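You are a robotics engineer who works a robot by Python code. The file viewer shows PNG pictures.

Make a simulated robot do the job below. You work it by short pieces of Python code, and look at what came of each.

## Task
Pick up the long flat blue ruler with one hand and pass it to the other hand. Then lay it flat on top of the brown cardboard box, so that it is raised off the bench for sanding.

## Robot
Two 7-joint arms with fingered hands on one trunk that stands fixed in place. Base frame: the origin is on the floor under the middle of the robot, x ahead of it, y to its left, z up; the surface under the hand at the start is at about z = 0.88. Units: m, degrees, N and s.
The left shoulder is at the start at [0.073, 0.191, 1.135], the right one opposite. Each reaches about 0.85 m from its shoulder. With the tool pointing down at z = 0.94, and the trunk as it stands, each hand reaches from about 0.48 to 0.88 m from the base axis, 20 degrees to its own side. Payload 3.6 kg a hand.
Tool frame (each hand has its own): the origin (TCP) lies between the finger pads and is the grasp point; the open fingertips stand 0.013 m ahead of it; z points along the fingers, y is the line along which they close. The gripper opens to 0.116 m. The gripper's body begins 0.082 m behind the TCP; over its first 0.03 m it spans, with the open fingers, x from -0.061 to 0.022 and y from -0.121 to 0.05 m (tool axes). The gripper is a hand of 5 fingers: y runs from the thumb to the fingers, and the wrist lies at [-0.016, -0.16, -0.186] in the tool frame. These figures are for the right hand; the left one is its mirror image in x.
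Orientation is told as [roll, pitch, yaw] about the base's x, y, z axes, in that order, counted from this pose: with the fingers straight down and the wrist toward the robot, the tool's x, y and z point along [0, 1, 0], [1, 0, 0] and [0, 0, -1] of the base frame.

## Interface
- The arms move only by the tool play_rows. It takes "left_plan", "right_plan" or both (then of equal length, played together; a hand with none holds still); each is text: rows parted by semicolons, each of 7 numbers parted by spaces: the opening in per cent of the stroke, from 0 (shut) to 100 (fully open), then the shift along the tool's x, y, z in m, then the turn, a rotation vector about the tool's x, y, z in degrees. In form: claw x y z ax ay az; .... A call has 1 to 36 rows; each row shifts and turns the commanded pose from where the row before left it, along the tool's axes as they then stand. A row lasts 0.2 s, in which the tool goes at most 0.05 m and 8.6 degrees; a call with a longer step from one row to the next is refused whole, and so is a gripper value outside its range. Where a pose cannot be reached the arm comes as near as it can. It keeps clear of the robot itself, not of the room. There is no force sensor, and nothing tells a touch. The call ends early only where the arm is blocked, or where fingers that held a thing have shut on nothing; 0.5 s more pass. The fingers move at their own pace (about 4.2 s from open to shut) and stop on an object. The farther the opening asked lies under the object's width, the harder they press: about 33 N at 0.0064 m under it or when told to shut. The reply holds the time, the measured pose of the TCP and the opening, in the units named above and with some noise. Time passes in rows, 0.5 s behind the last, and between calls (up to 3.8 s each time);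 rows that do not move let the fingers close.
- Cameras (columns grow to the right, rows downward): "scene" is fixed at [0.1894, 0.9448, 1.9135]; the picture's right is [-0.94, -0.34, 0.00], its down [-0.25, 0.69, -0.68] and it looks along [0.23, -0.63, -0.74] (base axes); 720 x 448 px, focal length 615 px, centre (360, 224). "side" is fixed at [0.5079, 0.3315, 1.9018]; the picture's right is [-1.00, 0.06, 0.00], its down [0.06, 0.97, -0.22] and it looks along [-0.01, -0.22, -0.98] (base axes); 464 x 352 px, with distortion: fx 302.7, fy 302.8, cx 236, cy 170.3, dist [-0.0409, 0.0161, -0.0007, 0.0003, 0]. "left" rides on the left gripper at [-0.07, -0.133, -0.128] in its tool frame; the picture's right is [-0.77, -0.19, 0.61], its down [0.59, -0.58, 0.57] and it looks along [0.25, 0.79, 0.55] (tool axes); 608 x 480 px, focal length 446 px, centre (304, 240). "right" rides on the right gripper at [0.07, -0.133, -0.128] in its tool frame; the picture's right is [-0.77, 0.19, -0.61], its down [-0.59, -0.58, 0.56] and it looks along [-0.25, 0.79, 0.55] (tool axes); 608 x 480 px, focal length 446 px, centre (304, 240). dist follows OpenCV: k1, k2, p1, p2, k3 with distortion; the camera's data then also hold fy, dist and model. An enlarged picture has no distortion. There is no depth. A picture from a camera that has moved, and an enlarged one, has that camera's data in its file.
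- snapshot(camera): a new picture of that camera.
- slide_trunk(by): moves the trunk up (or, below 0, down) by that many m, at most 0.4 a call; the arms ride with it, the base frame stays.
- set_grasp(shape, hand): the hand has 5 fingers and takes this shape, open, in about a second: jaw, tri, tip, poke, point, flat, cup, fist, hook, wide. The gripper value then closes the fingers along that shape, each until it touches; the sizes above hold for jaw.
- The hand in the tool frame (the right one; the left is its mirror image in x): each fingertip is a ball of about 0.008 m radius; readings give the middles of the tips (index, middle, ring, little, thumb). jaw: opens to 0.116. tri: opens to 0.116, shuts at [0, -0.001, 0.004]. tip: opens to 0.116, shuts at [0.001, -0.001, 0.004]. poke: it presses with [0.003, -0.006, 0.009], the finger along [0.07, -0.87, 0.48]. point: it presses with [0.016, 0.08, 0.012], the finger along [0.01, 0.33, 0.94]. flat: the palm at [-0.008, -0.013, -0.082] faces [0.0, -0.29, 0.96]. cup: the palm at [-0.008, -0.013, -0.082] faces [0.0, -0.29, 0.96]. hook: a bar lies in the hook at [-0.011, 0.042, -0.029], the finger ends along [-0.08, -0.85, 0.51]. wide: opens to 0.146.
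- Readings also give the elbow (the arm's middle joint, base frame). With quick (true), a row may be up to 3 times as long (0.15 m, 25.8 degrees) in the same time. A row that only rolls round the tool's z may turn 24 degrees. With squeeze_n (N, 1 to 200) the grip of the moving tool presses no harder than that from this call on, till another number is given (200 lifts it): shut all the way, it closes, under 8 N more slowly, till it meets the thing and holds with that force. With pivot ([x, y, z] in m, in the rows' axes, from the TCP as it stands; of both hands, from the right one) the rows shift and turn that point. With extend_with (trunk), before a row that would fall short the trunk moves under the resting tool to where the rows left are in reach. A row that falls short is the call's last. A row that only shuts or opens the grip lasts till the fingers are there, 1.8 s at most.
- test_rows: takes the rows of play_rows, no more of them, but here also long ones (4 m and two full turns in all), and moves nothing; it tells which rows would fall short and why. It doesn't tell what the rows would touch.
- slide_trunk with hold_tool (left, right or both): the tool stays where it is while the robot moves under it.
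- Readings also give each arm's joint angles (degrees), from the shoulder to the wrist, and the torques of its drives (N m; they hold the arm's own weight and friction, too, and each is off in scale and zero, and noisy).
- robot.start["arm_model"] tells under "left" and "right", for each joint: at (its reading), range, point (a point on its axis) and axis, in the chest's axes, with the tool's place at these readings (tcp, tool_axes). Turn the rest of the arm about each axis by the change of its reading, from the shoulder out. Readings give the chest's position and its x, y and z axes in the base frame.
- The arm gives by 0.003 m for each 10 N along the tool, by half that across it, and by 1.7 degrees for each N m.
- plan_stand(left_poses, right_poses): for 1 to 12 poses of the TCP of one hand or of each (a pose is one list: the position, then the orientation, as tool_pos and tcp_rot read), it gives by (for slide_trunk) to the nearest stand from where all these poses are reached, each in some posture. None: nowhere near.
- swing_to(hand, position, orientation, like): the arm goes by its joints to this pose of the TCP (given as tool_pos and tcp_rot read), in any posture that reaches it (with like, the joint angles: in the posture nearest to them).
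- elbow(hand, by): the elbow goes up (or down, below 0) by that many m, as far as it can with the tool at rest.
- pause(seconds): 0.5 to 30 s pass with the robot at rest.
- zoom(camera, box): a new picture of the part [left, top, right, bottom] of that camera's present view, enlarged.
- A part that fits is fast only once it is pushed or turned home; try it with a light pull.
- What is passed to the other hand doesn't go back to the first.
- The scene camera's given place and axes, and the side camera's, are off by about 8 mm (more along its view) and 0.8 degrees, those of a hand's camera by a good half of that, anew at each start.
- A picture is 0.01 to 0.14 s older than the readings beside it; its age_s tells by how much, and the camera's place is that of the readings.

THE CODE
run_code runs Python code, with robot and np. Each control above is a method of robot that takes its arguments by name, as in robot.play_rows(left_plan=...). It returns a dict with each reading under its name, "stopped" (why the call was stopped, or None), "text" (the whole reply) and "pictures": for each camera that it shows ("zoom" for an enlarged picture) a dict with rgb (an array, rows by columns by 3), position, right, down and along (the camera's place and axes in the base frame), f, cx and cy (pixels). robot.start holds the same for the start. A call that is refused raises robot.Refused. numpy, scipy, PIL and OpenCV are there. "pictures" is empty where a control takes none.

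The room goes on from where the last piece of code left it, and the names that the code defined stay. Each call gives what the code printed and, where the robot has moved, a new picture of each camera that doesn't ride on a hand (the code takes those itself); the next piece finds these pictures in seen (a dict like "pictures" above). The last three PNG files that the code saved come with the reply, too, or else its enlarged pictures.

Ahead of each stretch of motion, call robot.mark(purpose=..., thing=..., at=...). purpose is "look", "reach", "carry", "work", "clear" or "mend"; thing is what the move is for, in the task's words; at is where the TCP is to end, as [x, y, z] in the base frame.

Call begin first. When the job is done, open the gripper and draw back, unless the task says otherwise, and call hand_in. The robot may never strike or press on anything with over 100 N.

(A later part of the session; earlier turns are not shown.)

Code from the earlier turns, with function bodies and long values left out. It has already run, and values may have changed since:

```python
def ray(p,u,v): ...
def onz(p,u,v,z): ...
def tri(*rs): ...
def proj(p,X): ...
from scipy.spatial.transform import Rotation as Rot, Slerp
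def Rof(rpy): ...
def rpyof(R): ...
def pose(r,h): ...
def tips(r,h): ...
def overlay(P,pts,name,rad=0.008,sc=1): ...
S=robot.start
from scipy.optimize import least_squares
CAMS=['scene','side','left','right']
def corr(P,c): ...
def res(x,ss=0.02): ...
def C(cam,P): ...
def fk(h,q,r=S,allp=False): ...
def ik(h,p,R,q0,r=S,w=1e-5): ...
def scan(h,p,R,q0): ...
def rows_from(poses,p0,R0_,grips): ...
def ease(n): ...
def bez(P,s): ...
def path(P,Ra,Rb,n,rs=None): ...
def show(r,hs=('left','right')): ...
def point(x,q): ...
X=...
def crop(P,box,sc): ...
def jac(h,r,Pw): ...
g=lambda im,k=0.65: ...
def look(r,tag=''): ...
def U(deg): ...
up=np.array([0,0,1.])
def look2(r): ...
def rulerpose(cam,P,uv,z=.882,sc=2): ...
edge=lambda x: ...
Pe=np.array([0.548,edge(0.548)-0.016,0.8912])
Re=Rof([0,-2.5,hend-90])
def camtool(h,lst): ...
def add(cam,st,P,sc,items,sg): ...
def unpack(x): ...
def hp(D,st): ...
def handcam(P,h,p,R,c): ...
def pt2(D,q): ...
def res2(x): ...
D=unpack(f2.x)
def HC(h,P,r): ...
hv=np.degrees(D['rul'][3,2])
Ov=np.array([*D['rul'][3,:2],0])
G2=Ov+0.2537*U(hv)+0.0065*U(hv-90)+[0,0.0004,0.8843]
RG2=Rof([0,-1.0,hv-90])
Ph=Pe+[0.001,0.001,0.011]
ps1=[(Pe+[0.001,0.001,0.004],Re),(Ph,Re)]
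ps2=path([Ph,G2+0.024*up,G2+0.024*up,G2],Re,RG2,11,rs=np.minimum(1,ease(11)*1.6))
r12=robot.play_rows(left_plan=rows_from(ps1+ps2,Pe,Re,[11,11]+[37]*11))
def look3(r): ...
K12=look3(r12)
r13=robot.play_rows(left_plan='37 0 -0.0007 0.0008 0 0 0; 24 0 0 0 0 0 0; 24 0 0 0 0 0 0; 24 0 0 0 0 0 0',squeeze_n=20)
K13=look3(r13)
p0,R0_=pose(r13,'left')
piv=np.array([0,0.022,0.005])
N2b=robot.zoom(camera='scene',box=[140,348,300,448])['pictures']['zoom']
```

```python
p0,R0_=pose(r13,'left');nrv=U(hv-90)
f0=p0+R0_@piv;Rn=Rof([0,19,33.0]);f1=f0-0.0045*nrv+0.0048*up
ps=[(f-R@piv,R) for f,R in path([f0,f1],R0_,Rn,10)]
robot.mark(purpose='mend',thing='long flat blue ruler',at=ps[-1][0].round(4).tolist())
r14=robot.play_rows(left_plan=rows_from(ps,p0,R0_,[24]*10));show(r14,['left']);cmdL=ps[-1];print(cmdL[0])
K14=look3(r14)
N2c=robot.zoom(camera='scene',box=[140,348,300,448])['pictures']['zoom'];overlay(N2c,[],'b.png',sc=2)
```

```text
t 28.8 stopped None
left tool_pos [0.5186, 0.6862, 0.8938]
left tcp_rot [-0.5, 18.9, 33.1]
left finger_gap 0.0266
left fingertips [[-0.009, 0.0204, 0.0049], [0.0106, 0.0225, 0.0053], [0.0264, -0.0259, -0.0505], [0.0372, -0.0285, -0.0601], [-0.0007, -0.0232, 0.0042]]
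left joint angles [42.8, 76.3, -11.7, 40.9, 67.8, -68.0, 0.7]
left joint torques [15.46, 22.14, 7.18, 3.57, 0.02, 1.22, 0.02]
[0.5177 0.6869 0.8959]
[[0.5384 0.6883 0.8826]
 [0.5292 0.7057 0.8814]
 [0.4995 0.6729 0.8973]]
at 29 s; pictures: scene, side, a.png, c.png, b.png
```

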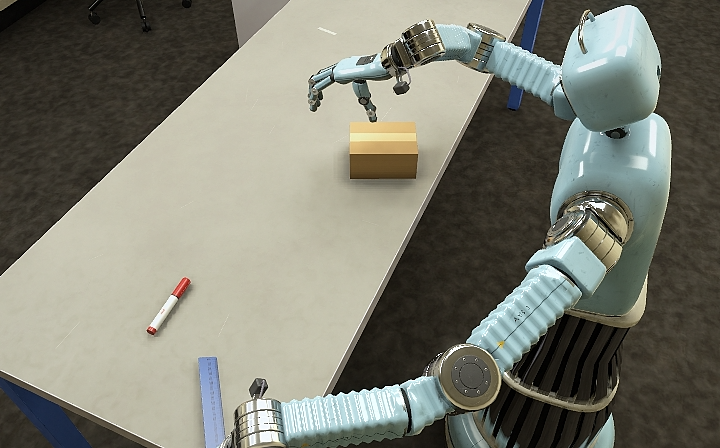

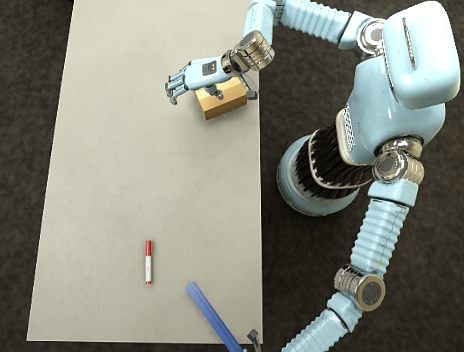

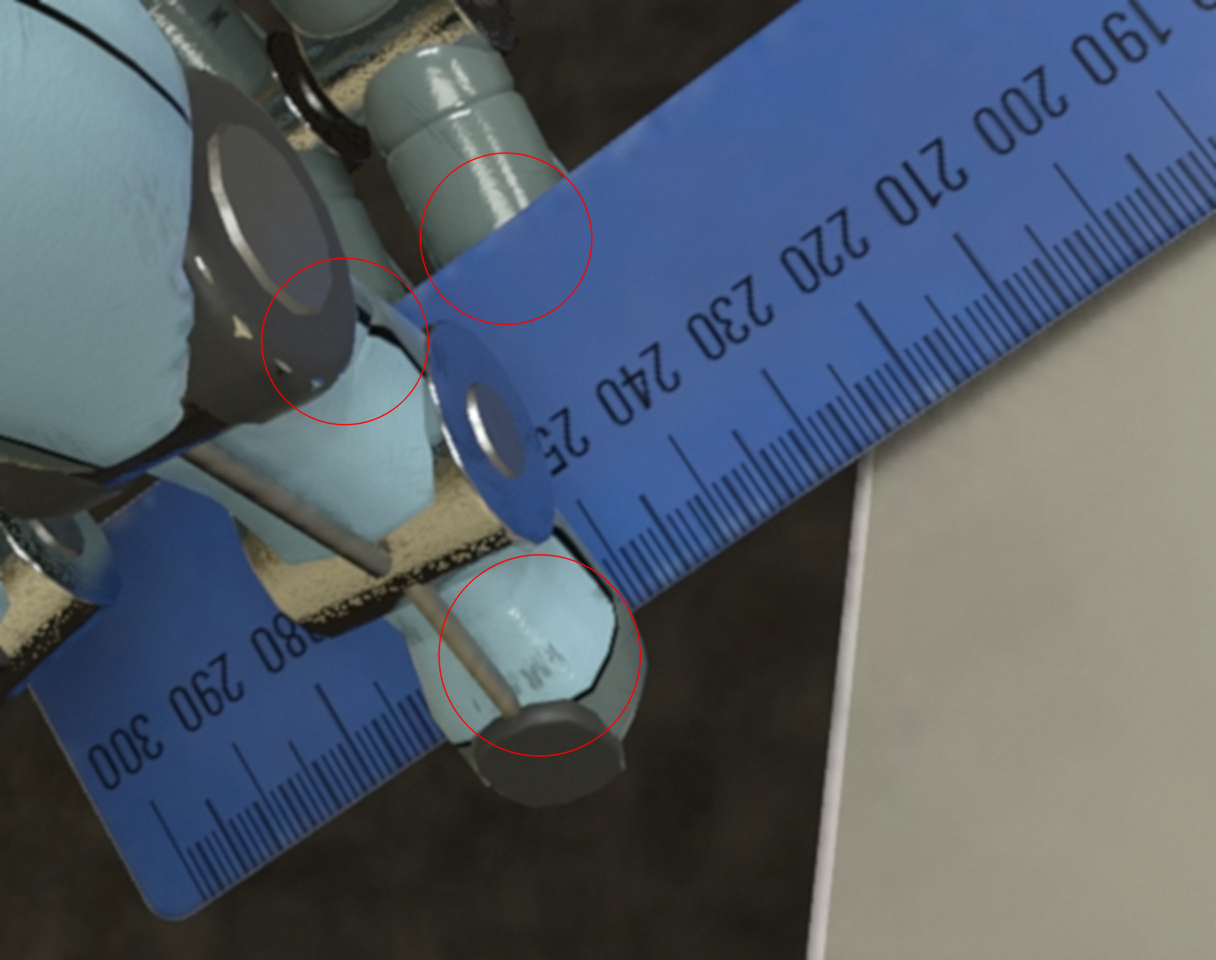

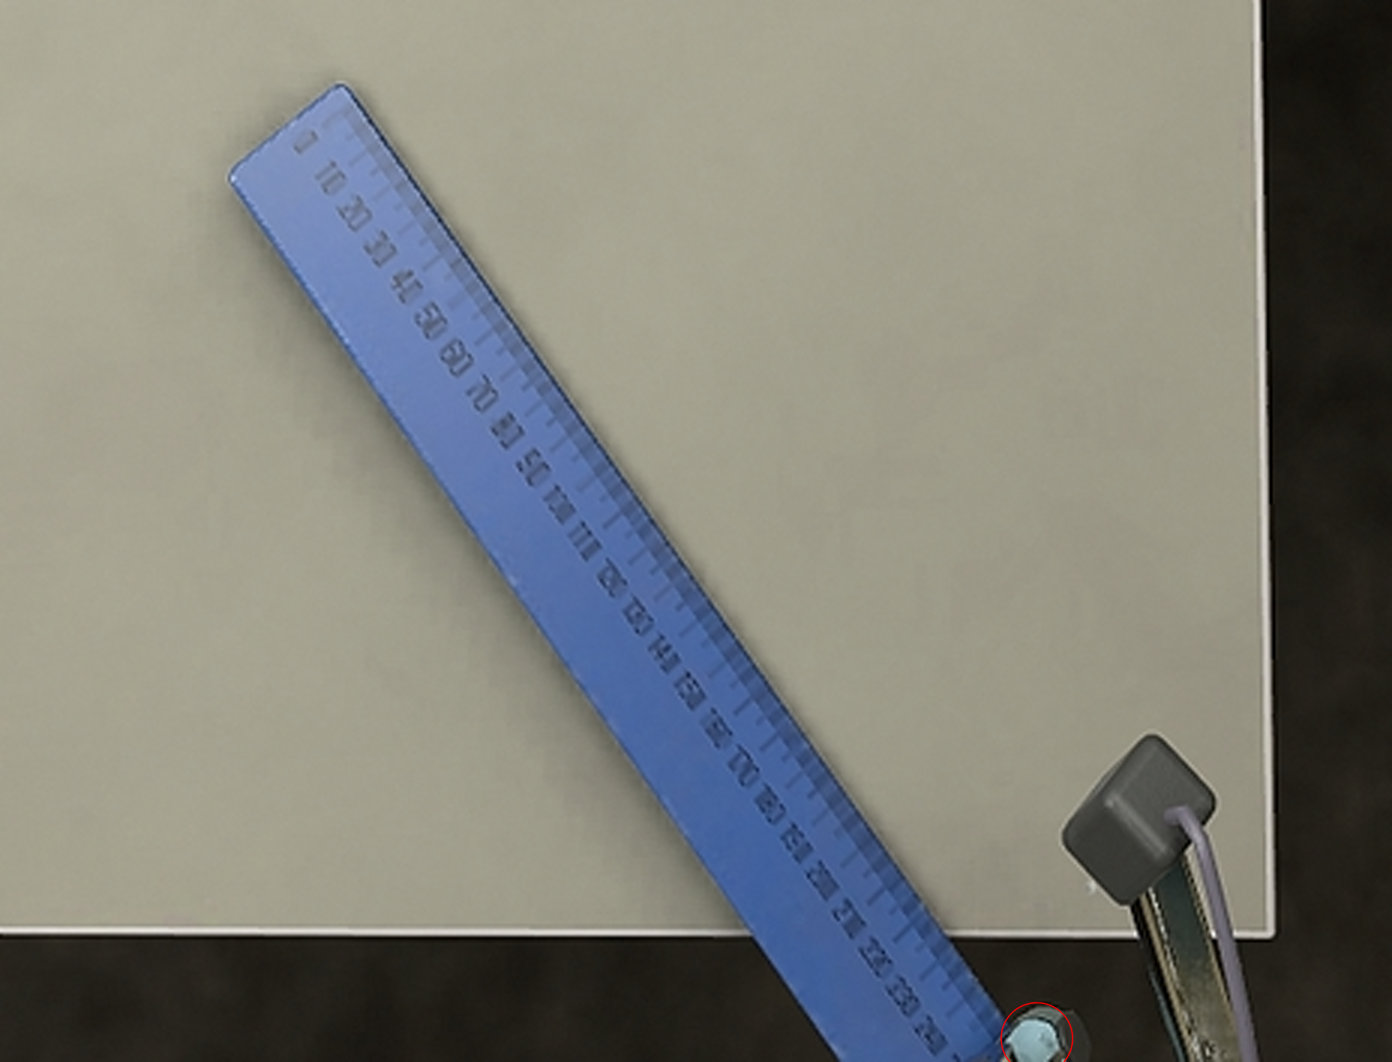

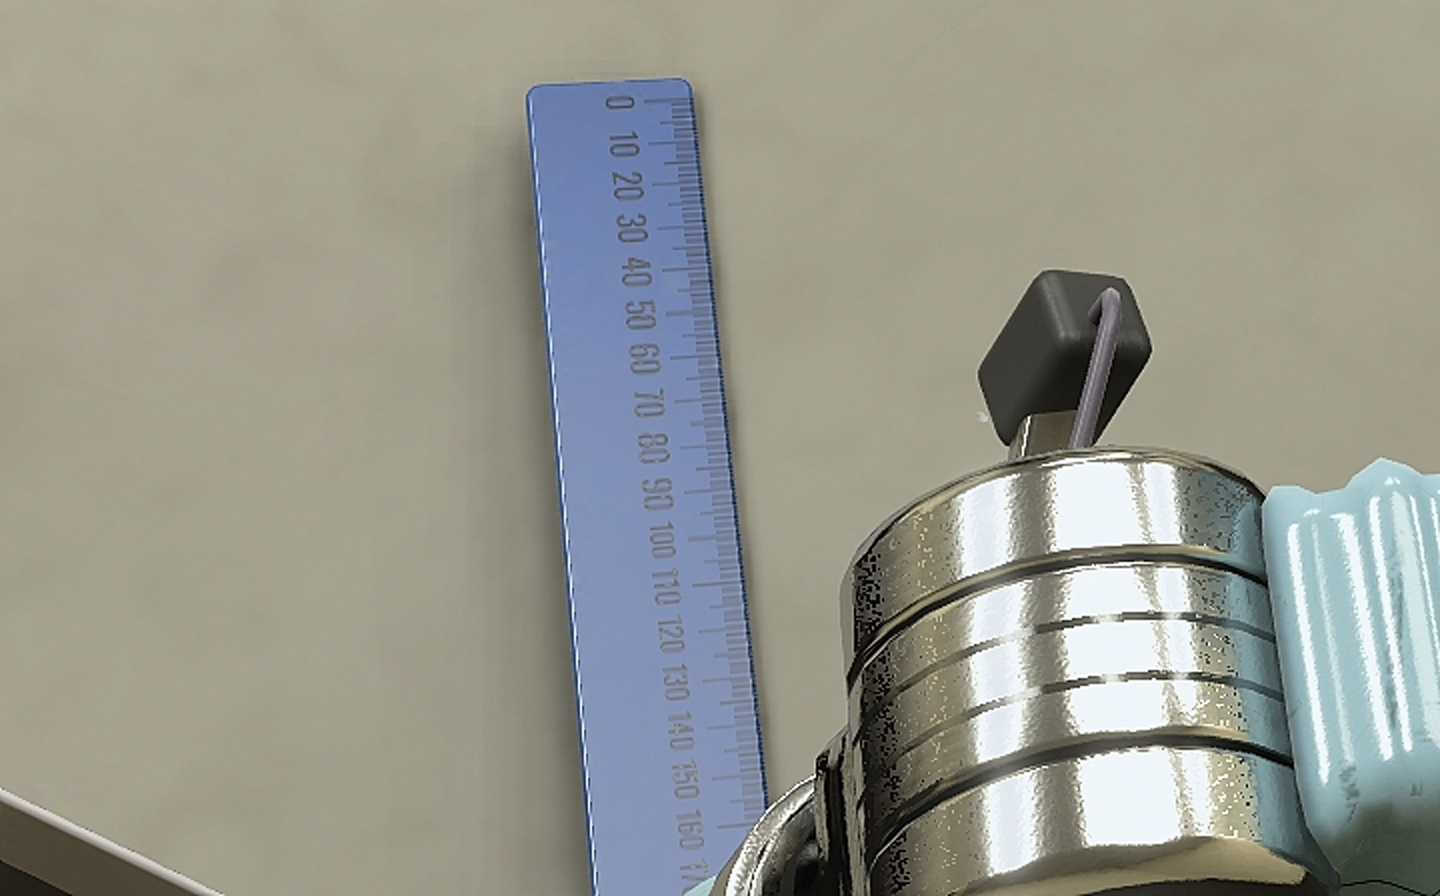

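```python
def fitruler(items,p_init,R_init,verbose=True):
    # ruler frame: origin = centre of ruler, X toward 300 end, Y toward the ticked edge, Z out of the printed face
    def loc(s,n,h): return np.array([(s-150)/1000*1.002,0.0065-n,0.002+h])
    def rs(x):
        R=R_init@Rot.from_rotvec(x[3:]).as_matrix();p=p_init+x[:3];o=[]
        for Q,sc,sg,lst in items:
            for (s,n,h),u,v in lst:
                w=np.array([u,v])/sc
                if s is not None: o+=list((proj(Q,p+R@loc(s,n,h))-w)/sg)
                else:
                    oo,d=ray(Q,*w);A_=p+R@loc(150,n,h);nn=np.cross(A_-oo,R[:,0]);nn/=np.linalg.norm(nn)
                    o.append(Q['f']*(d@nn)/sg)
        return np.array(o)
    f=least_squares(rs,np.zeros(6),x_scale=0.01)
    if verbose: print('res',f.fun.round(1),'sd',np.sqrt(np.diag(np.linalg.inv(f.jac.T@f.jac))))
    return p_init+f.x[:3],R_init@Rot.from_rotvec(f.x[3:]).as_matrix()
T=lambda s:(s,0,0)
FAR=(None,0.0235,-0.002);NEAR=(None,-0.0105,-0.002)
Rr0=Rot.from_euler('z',124,degrees=True).as_matrix()
def report(pR,RR,r,h):
    print('centre',pR,'ZYX',Rot.from_matrix(RR).as_euler('ZYX',degrees=True))
    t=(tips(r,h)[[0,1,4]]-pR)@RR*1000;print('tips: s, from ticked edge, normal\n',np.c_[t[:,0]+150,17-t[:,1],t[:,2]].round(1))
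pR,RR=fitruler([(HC('left',K14[0],r14),2,2,[(T(190),1158,91),(T(240),670,436),(T(300),152,801),((300,-0.0095,-0.0005),207,899),(FAR,797,0),(FAR,400,300)]),
 (C('scene',N2c),2,1,[(T(0),645,102),(T(160),719,828),((-6,0.0235,-0.001),525,86),((-6,-0.0105,-0.001),692,77)]),
 (C('side',K14[1]),3,1,[(T(0),322,127),(NEAR,1000,1012),(FAR,843,1062)])],np.array([.575,.6,.885]),Rr0)
report(pR,RR,r14,'left')
pR3,RR3=fitruler([(HC('left',K13[0],r13),2,2,[(T(200),982,78),(T(240),583,357),(T(300),53,727),((300,-0.0095,-0.0005),78,831),(FAR,695,0),(FAR,343,263)]),
 (C('scene',N2b),2,1,[(T(0),640,105),(T(160),694,835),((-6,0.0235,-0.001),519,92),((-6,-0.0105,-0.001),688,80)]),
 (C('side',K13[1]),3,1,[(T(0),319,131),(NEAR,975,1015),(FAR,812,1062)])],np.array([.575,.6,.885]),Rr0)
report(pR3,RR3,r13,'left')
```

```text
res [-1.3  0.8 -0.9  0.2 -0.5 -0.2 -0.4 -1.9  2.   1.1 -0.8  0.1 -0.9 -1.4
  0.6 -0.9 -0.8  0.9 -0.4 -1.5  1.2  1.2] sd [0.0002 0.0002 0.0003 0.024  0.0031 0.0011]
centre [0.5763 0.5993 0.8835] ZYX [124.3381  -0.0872 -19.3721]
tips: s, from ticked edge, normal
 [[244.8  34.5  -7.2]
 [264.4  36.2  -9.1]
 [254.    0.9  20.2]]
res [-1.4 -0.  -1.1  0.1 -0.1  0.1  1.1 -1.3  1.   0.4 -0.9  0.7  0.6 -1.1
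  0.9 -0.9 -0.7  0.9 -0.1 -0.9  0.2  1. ] sd [0.0002 0.0002 0.0002 0.0154 0.0027 0.0013]
centre [0.5791 0.6021 0.8837] ZYX [123.2663  -0.2683 -15.845 ]
tips: s, from ticked edge, normal
 [[246.5  32.5  -9.4]
 [263.8  32.5  -9.9]
 [253.7  -5.2   1. ]]
at 29 s; pictures: none, as the robot has not moved
```

```python
p0,R0_=cmdL;nrv=U(34)
yv=R0_[:,1]
pa=p0-0.0145*up-0.003*yv
pb=pa-0.0055*nrv
ps=path([p0,p0-0.009*up-0.003*yv,pa-0.003*up,pa,pb],R0_,R0_,9)
robot.mark(purpose='mend',thing='long flat blue ruler',at=pb.round(4).tolist())
r15=robot.play_rows(left_plan=rows_from(ps,p0,R0_,[24,24,26.6,29.3]+[29.3]*5));show(r15,['left']);cmdL=ps[-1];print(cmdL[0])
K15=look3(r15)
N2d=robot.zoom(camera='scene',box=[140,348,300,448])['pictures']['zoom'];overlay(N2d,[],'b.png',sc=2)
```

```text
t 31.1 stopped None
left tool_pos [0.5125, 0.6826, 0.881]
left tcp_rot [-0.3, 18.7, 33.2]
left finger_gap 0.0337
left fingertips [[-0.0091, 0.0254, 0.0056], [0.0102, 0.0256, 0.0046], [0.0264, -0.0259, -0.0505], [0.0372, -0.0285, -0.0601], [0.0003, -0.0252, 0.0041]]
left joint angles [37.6, 76.7, -10.1, 45.5, 68.7, -66.7, 3.4]
left joint torques [14.36, 22.32, 8.23, 3.04, 0.09, 1.22, -0.04]
[0.5108 0.6823 0.8823]
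[[0.5361 0.6872 0.8676]
 [0.526  0.7036 0.8684]
 [0.4913 0.669  0.8852]]
at 31 s; pictures: scene, side, a.png, c.png, b.png
```

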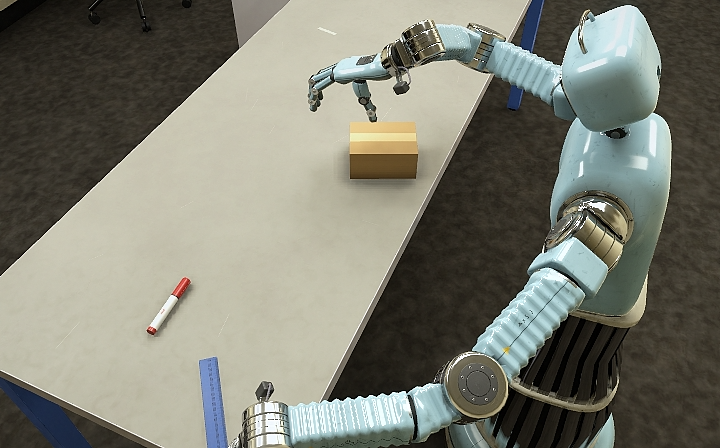

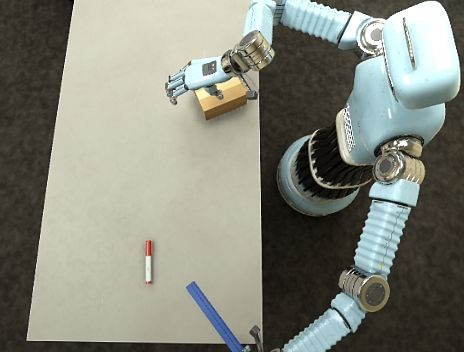

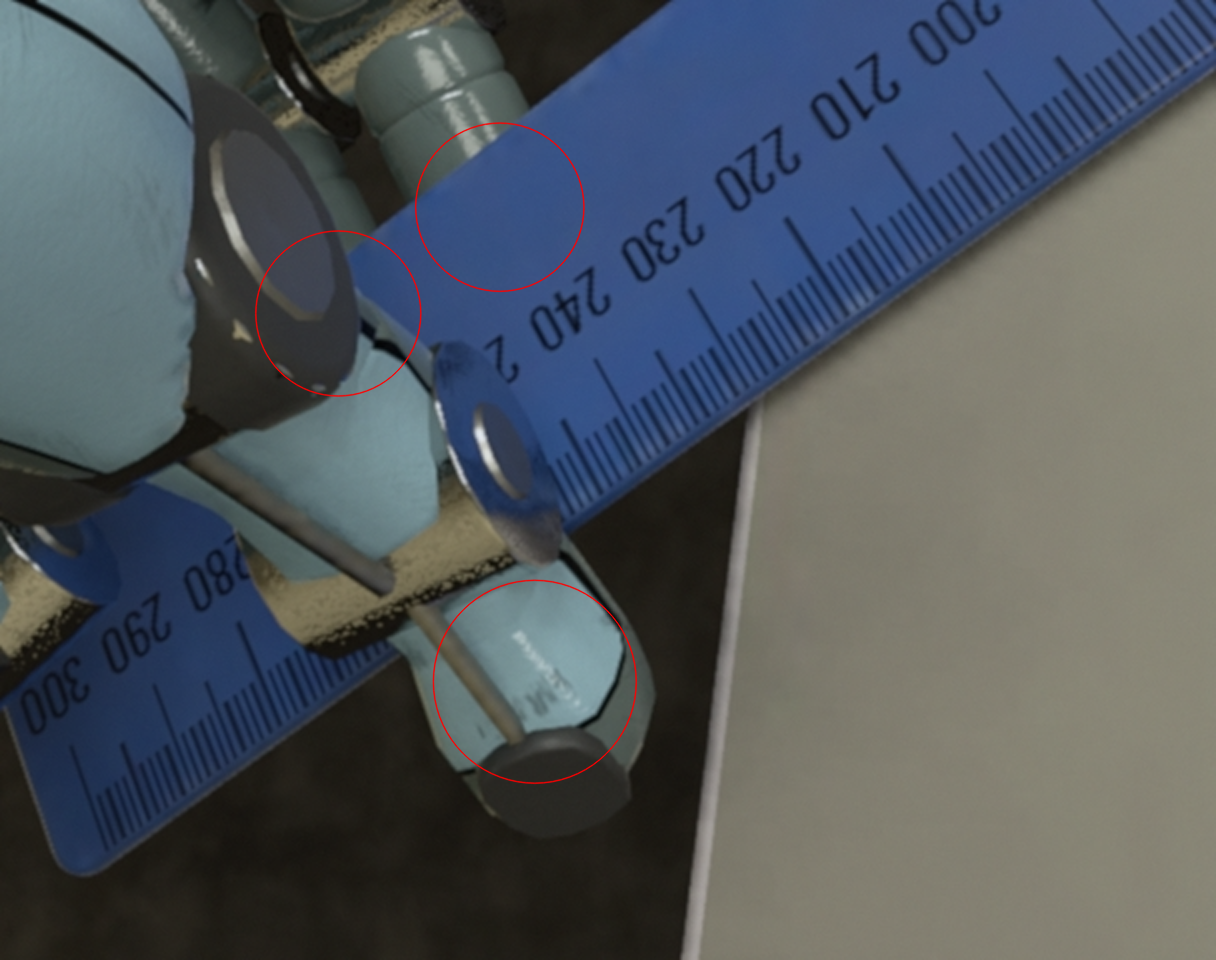

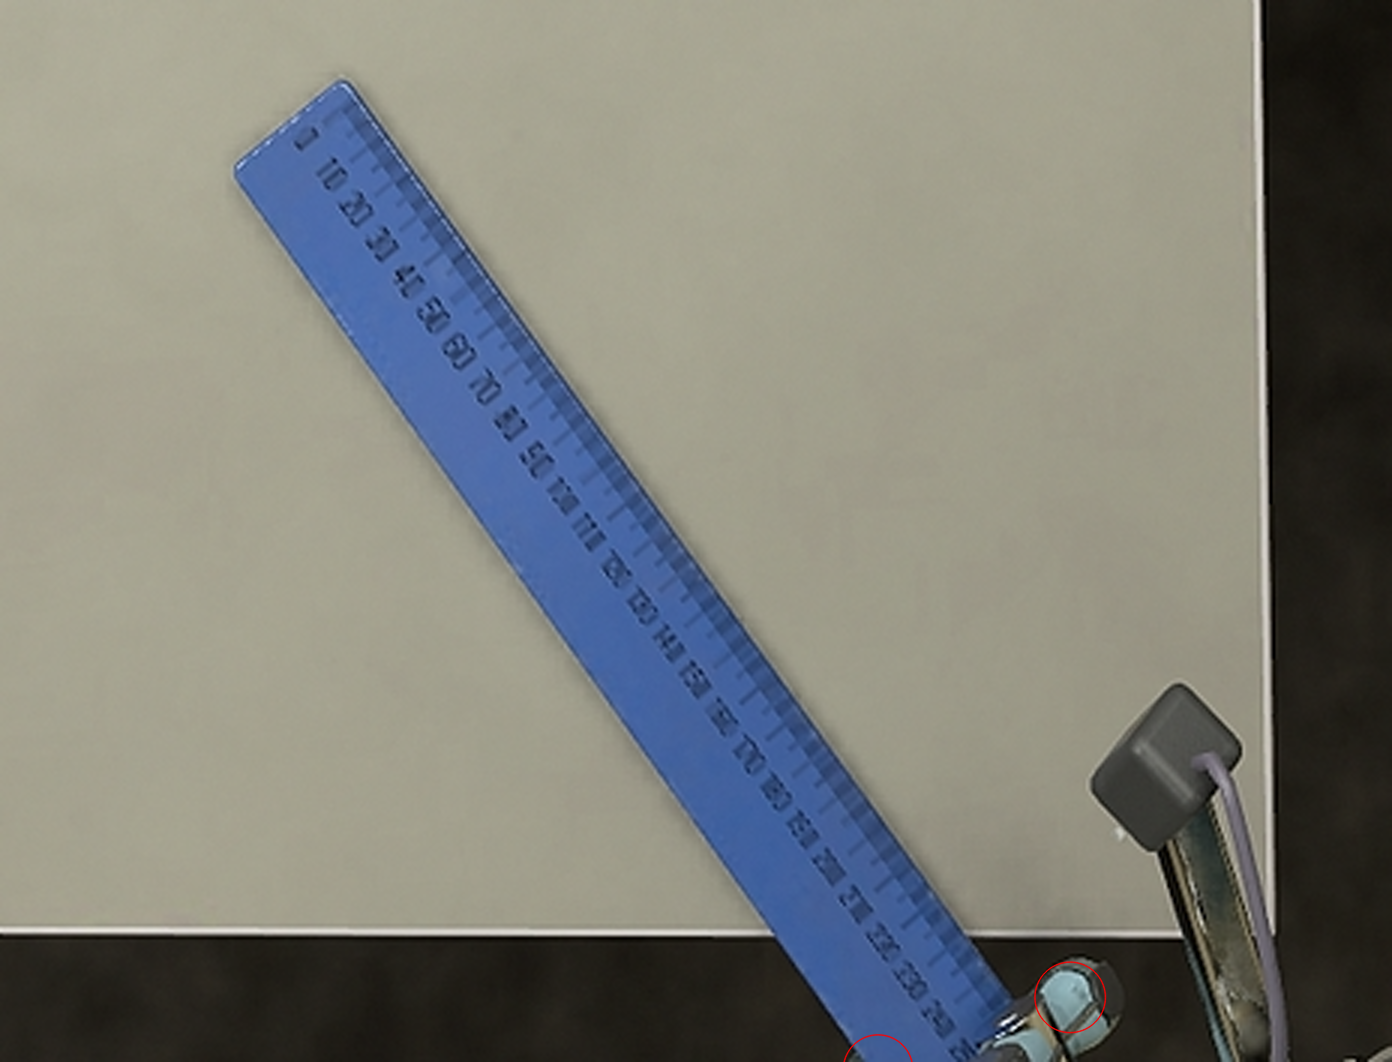

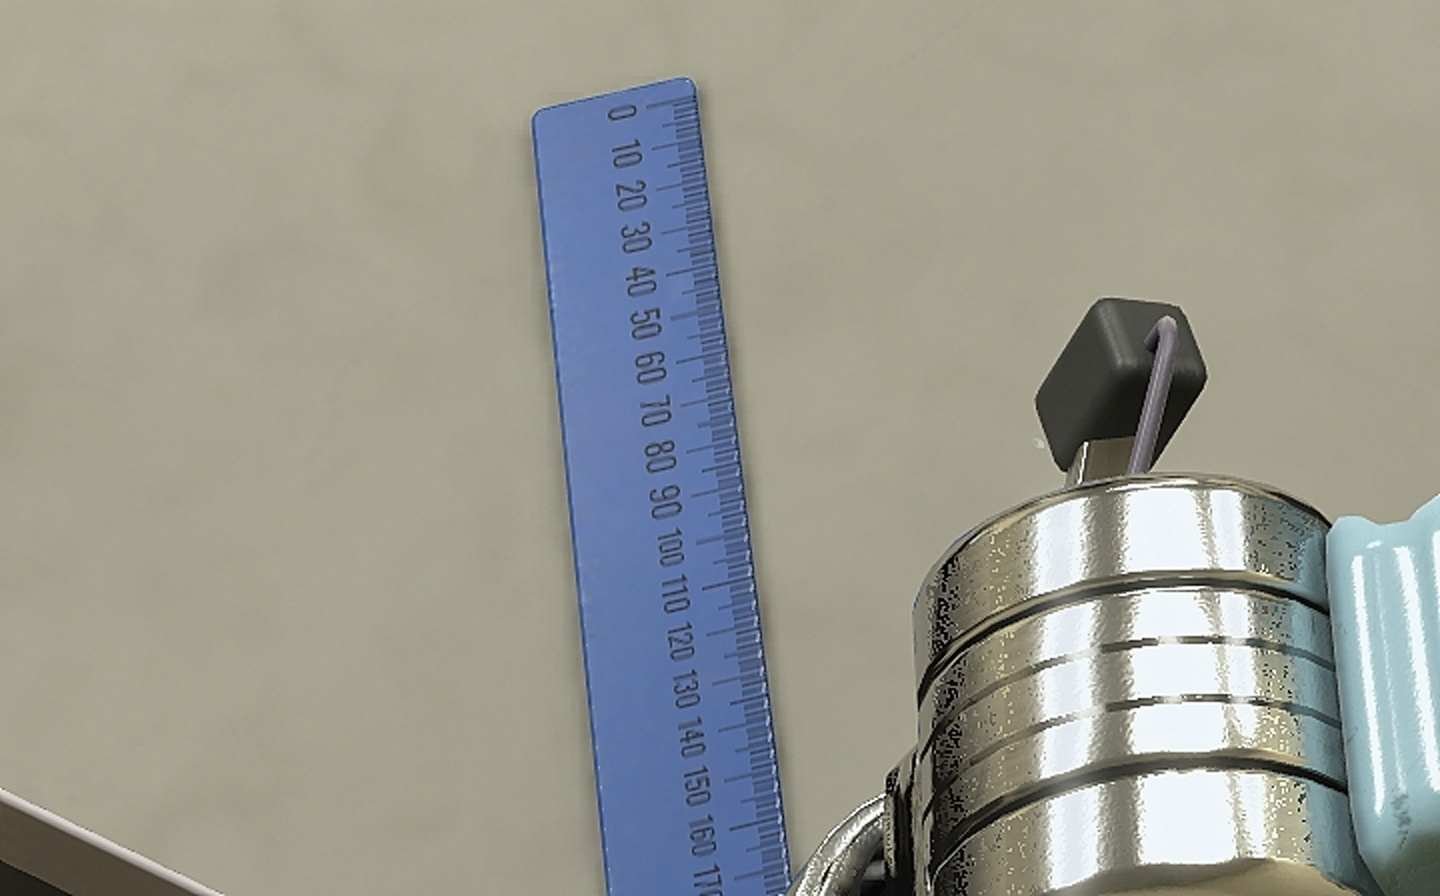

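```python
pR,RR=fitruler([(HC('left',K15[0],r15),2,2,[(T(200),986,71),(T(240),595,360),(T(300),71,746),((300,-0.0095,-0.0005),108,850),(FAR,668,0),(FAR,352,252)]),
 (C('scene',N2d),2,1,[(T(0),647,107),(T(160),731,829),((-6,0.0235,-0.001),531,110),((-6,-0.0105,-0.001),694,75)]),
 (C('side',K15[1]),3,1,[(T(0),324,125),(NEAR,1012,1000),(FAR,870,1062)])],np.array([.575,.6,.885]),Rr0)
report(pR,RR,r15,'left')
```

```text
res [-0.7  1.1 -0.6  0.5 -0.7  0.2  0.4 -1.3  1.6 -0.1 -0.4  0.5 -1.3 -1.
 -0.5 -1.1  0.3  0.7 -0.5 -1.7  1.2 -0.2] sd [0.0001 0.0002 0.0003 0.0173 0.003  0.0012]
centre [0.5747 0.5982 0.8794] ZYX [124.9294  -0.2465  -3.5016]
tips: s, from ticked edge, normal
 [[245.   35.5 -13.4]
 [264.3  36.6 -12.8]
 [255.9 -10.5   7. ]]
at 31 s; pictures: none, as the robot has not moved
```

```python
p0,R0_=cmdL;nrv=U(35);Rn=Rof([0.3,19,34.7])
pa=p0-0.0036*nrv-0.0005*up
pb=pa+0.0135*up-0.0018*nrv
ps=path([p0,pa],R0_,Rn,3)+path([pa,pa+0.008*up,pb],Rn,Rn,7)
robot.mark(purpose='mend',thing='long flat blue ruler',at=pb.round(4).tolist())
r16=robot.play_rows(left_plan=rows_from(ps,p0,R0_,[24]*10));show(r16,['left']);cmdL=ps[-1];print(cmdL[0])
K16=look3(r16)
N2e=robot.zoom(camera='scene',box=[140,348,300,448])['pictures']['zoom'];overlay(N2e,[],'b.png',sc=2)
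```

```text
t 33.4 stopped None
left tool_pos [0.5061, 0.6788, 0.8946]
left tcp_rot [0.3, 19.1, 34.6]
left finger_gap 0.0279
left fingertips [[-0.0097, 0.022, 0.0055], [0.0097, 0.0222, 0.0052], [0.0252, -0.027, -0.052], [0.0365, -0.0292, -0.0598], [0.0002, -0.0219, 0.0024]]
left joint angles [35.9, 78.6, -9.6, 49.4, 68.4, -68.5, 7.5]
left joint torques [14.22, 22.42, 8.64, 2.69, -0.02, 1.19, -0.02]
[0.5064 0.6792 0.8953]
[[0.5272 0.6816 0.8822]
 [0.5165 0.6978 0.8825]
 [0.4883 0.6668 0.8995]]
at 33 s; pictures: scene, side, a.png, c.png, b.png
```

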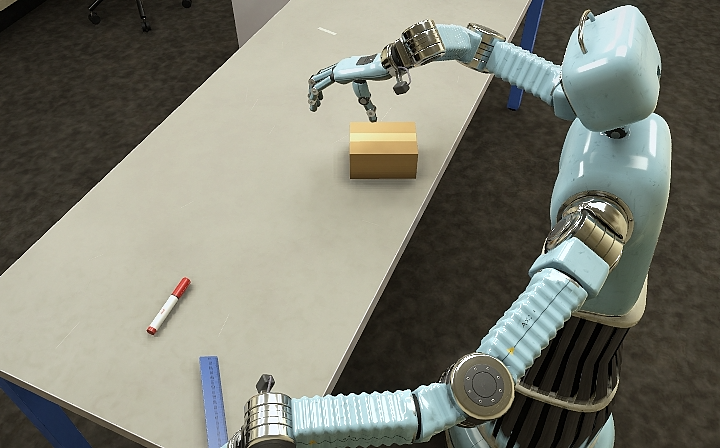

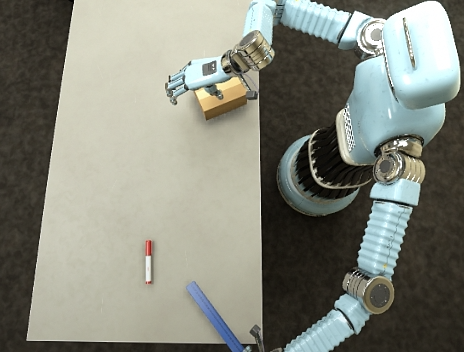

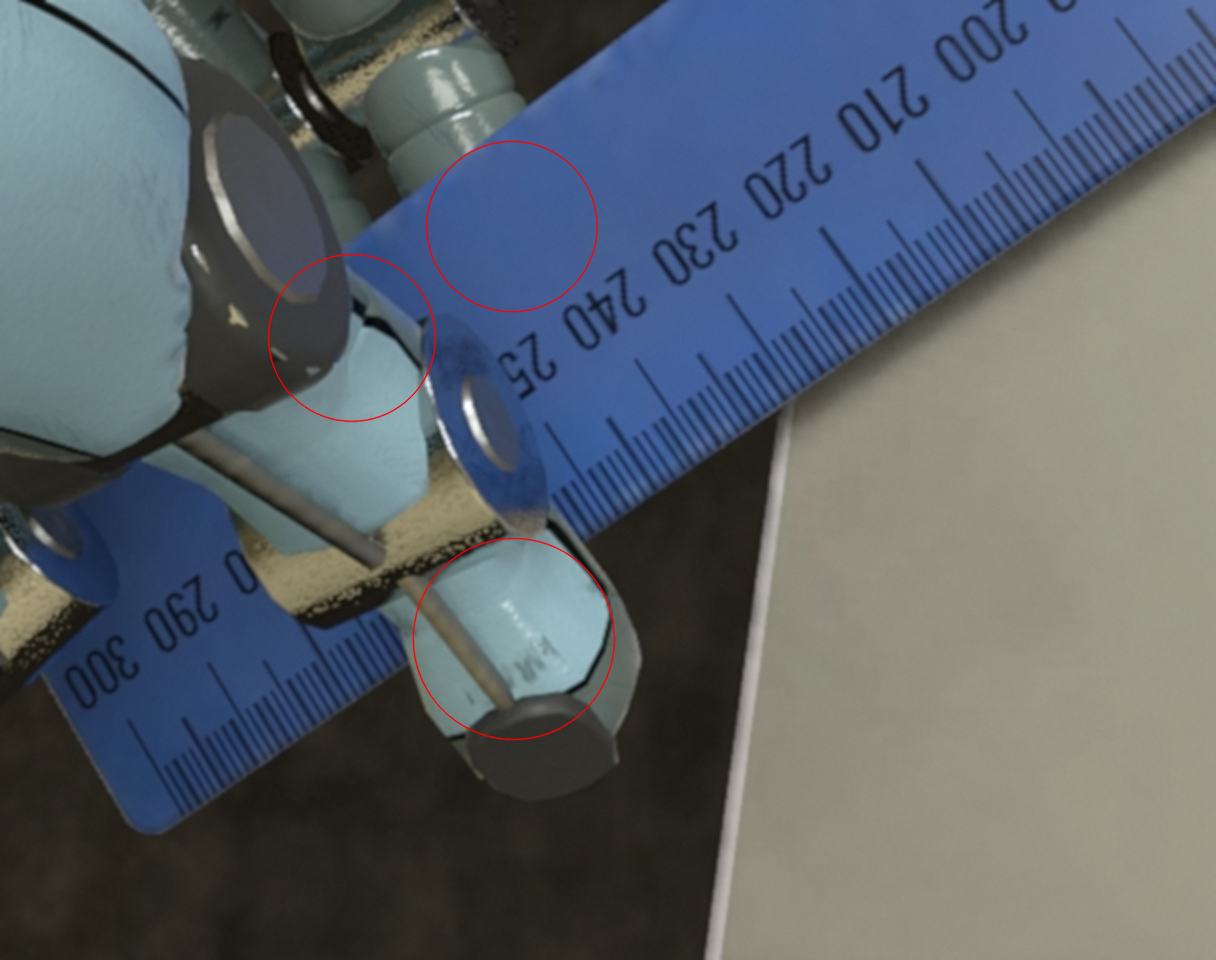

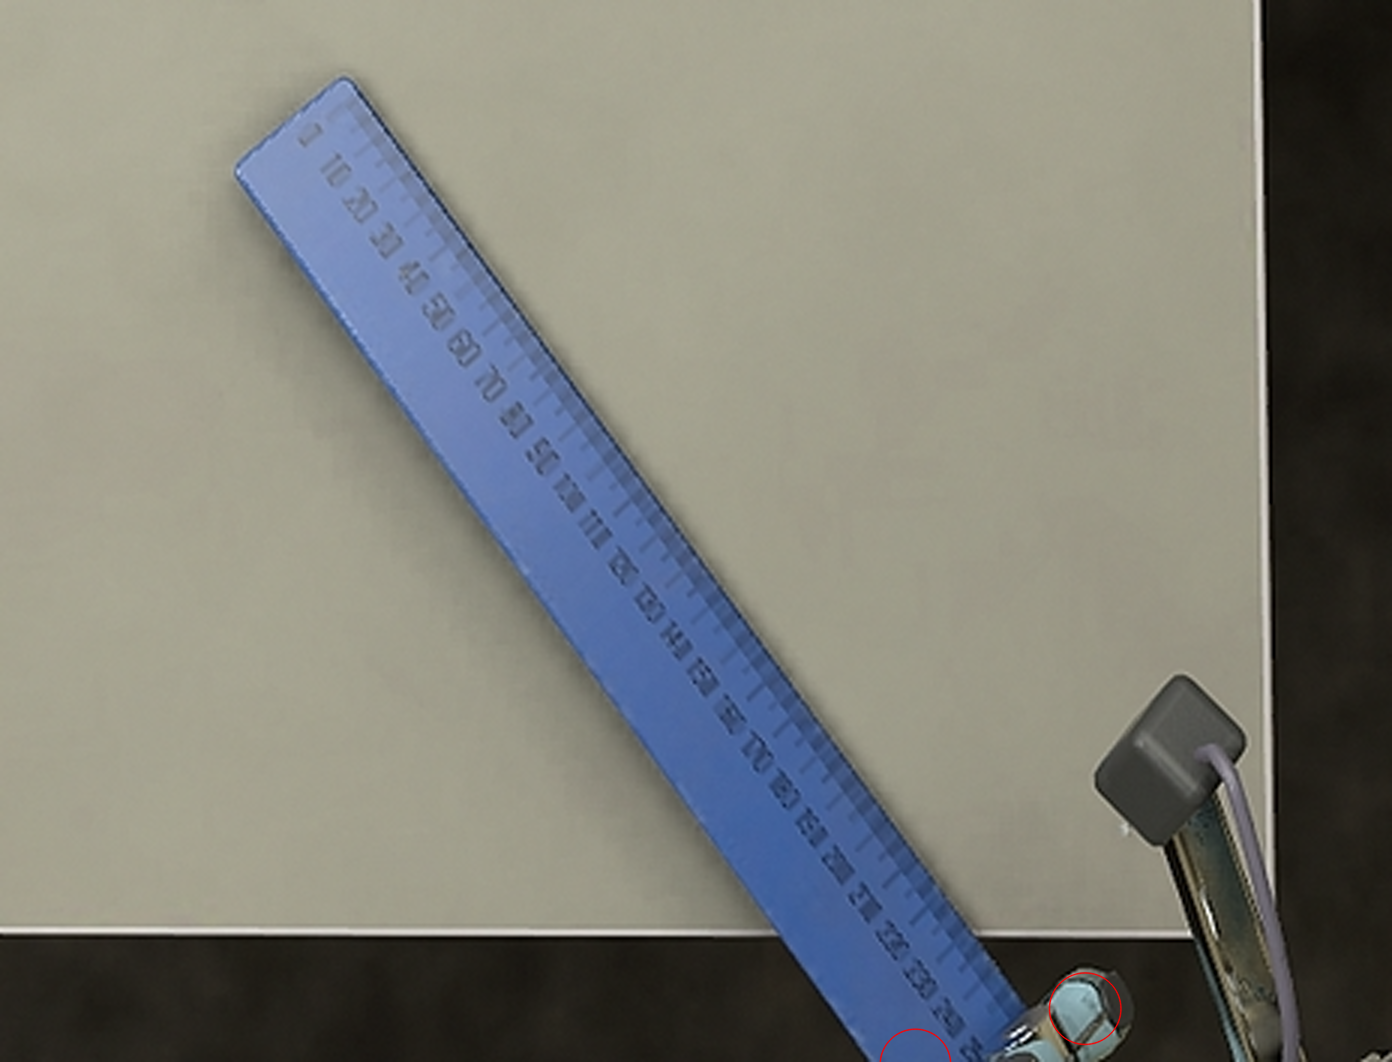

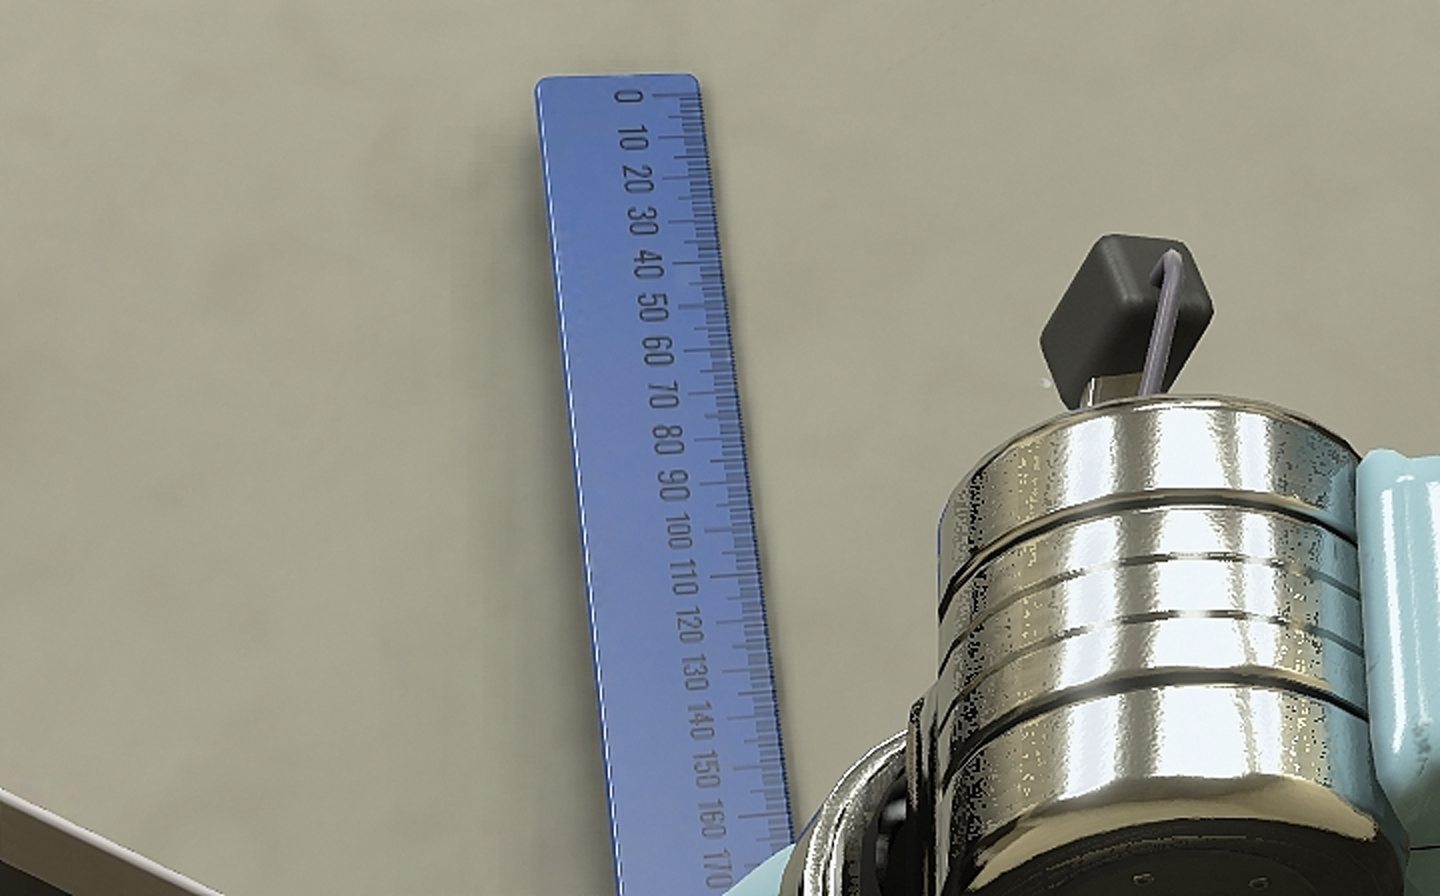

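```python
pR,RR=fitruler([(HC('left',K16[0],r16),2,2,[(T(200),1015,90),(T(240),636,360),(T(300),128,720),((300,-0.0095,-0.0005),184,816),(FAR,668,0),(FAR,342,246)]),
 (C('scene',N2e),2,1,[(T(0),652,96),(T(160),740,818),((-6,0.0235,-0.001),533,76),((-6,-0.0105,-0.001),699,73)]),
 (C('side',K16[1]),3,1,[(T(0),327,121),(NEAR,1026,1008),(FAR,872,1062)])],np.array([.575,.6,.885]),Rr0)
report(pR,RR,r16,'left')
```

```text
res [-2.3 -0.8 -1.3 -0.6  0.5  0.1  0.6 -2.1  0.2  1.  -0.3  0.2  1.4 -1.1
  0.8  0.5 -1.   0.3 -0.  -0.7  2.7  2.6] sd [0.0002 0.0002 0.0003 0.0238 0.0032 0.0011]
centre [0.572  0.5968 0.8855] ZYX [125.4524  -0.0128 -22.2571]
tips: s, from ticked edge, normal
 [[245.1  27.5  -8. ]
 [264.5  28.2  -7.9]
 [255.6  -3.3  23.3]]
at 33 s; pictures: none, as the robot has not moved
```

```python
p0,R0_=cmdL;yv=R0_[:,1];nrv=U(35.4)
gs=[24,20.9,20.9,17.8,17.8,14.7,14.7,11.6,11.6,8.6,8.6]
n=len(gs);ps=[]
for i in range(n):
    s=min(1,(i+1)/(n-1));ps.append((p0+s*0.0089*yv+s*s*(-0.002*nrv)+s*0.0045*up,R0_))
robot.mark(purpose='reach',thing='long flat blue ruler',at=ps[-1][0].round(4).tolist())
r17=robot.play_rows(left_plan=rows_from(ps,p0,R0_,gs),squeeze_n=25);show(r17,['left']);cmdL=ps[-1];print(cmdL[0])
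K17=look3(r17)
N2f=robot.zoom(camera='scene',box=[140,348,300,448])['pictures']['zoom'];overlay(N2f,[],'b.png',sc=2)
```

```text
t 36.1 stopped None
left tool_pos [0.5116, 0.684, 0.8965]
left tcp_rot [0.2, 19.1, 34.6]
left finger_gap 0.0102
left fingertips [[-0.0091, 0.012, 0.0048], [0.0104, 0.0112, 0.004], [0.0251, -0.0261, -0.0511], [0.0365, -0.0292, -0.0598], [0.0, -0.0141, 0.0029]]
left joint angles [39.6, 77.5, -10.8, 45.5, 67.3, -68.7, 5.1]
left joint torques [14.02, 21.98, 8.18, 3.33, 0.05, 1.32, 0.01]
[0.5116 0.6829 0.8969]
[[0.5248 0.6821 0.888 ]
 [0.5133 0.6978 0.8891]
 [0.4998 0.6759 0.8984]]
at 36 s; pictures: scene, side, a.png, c.png, b.png
```

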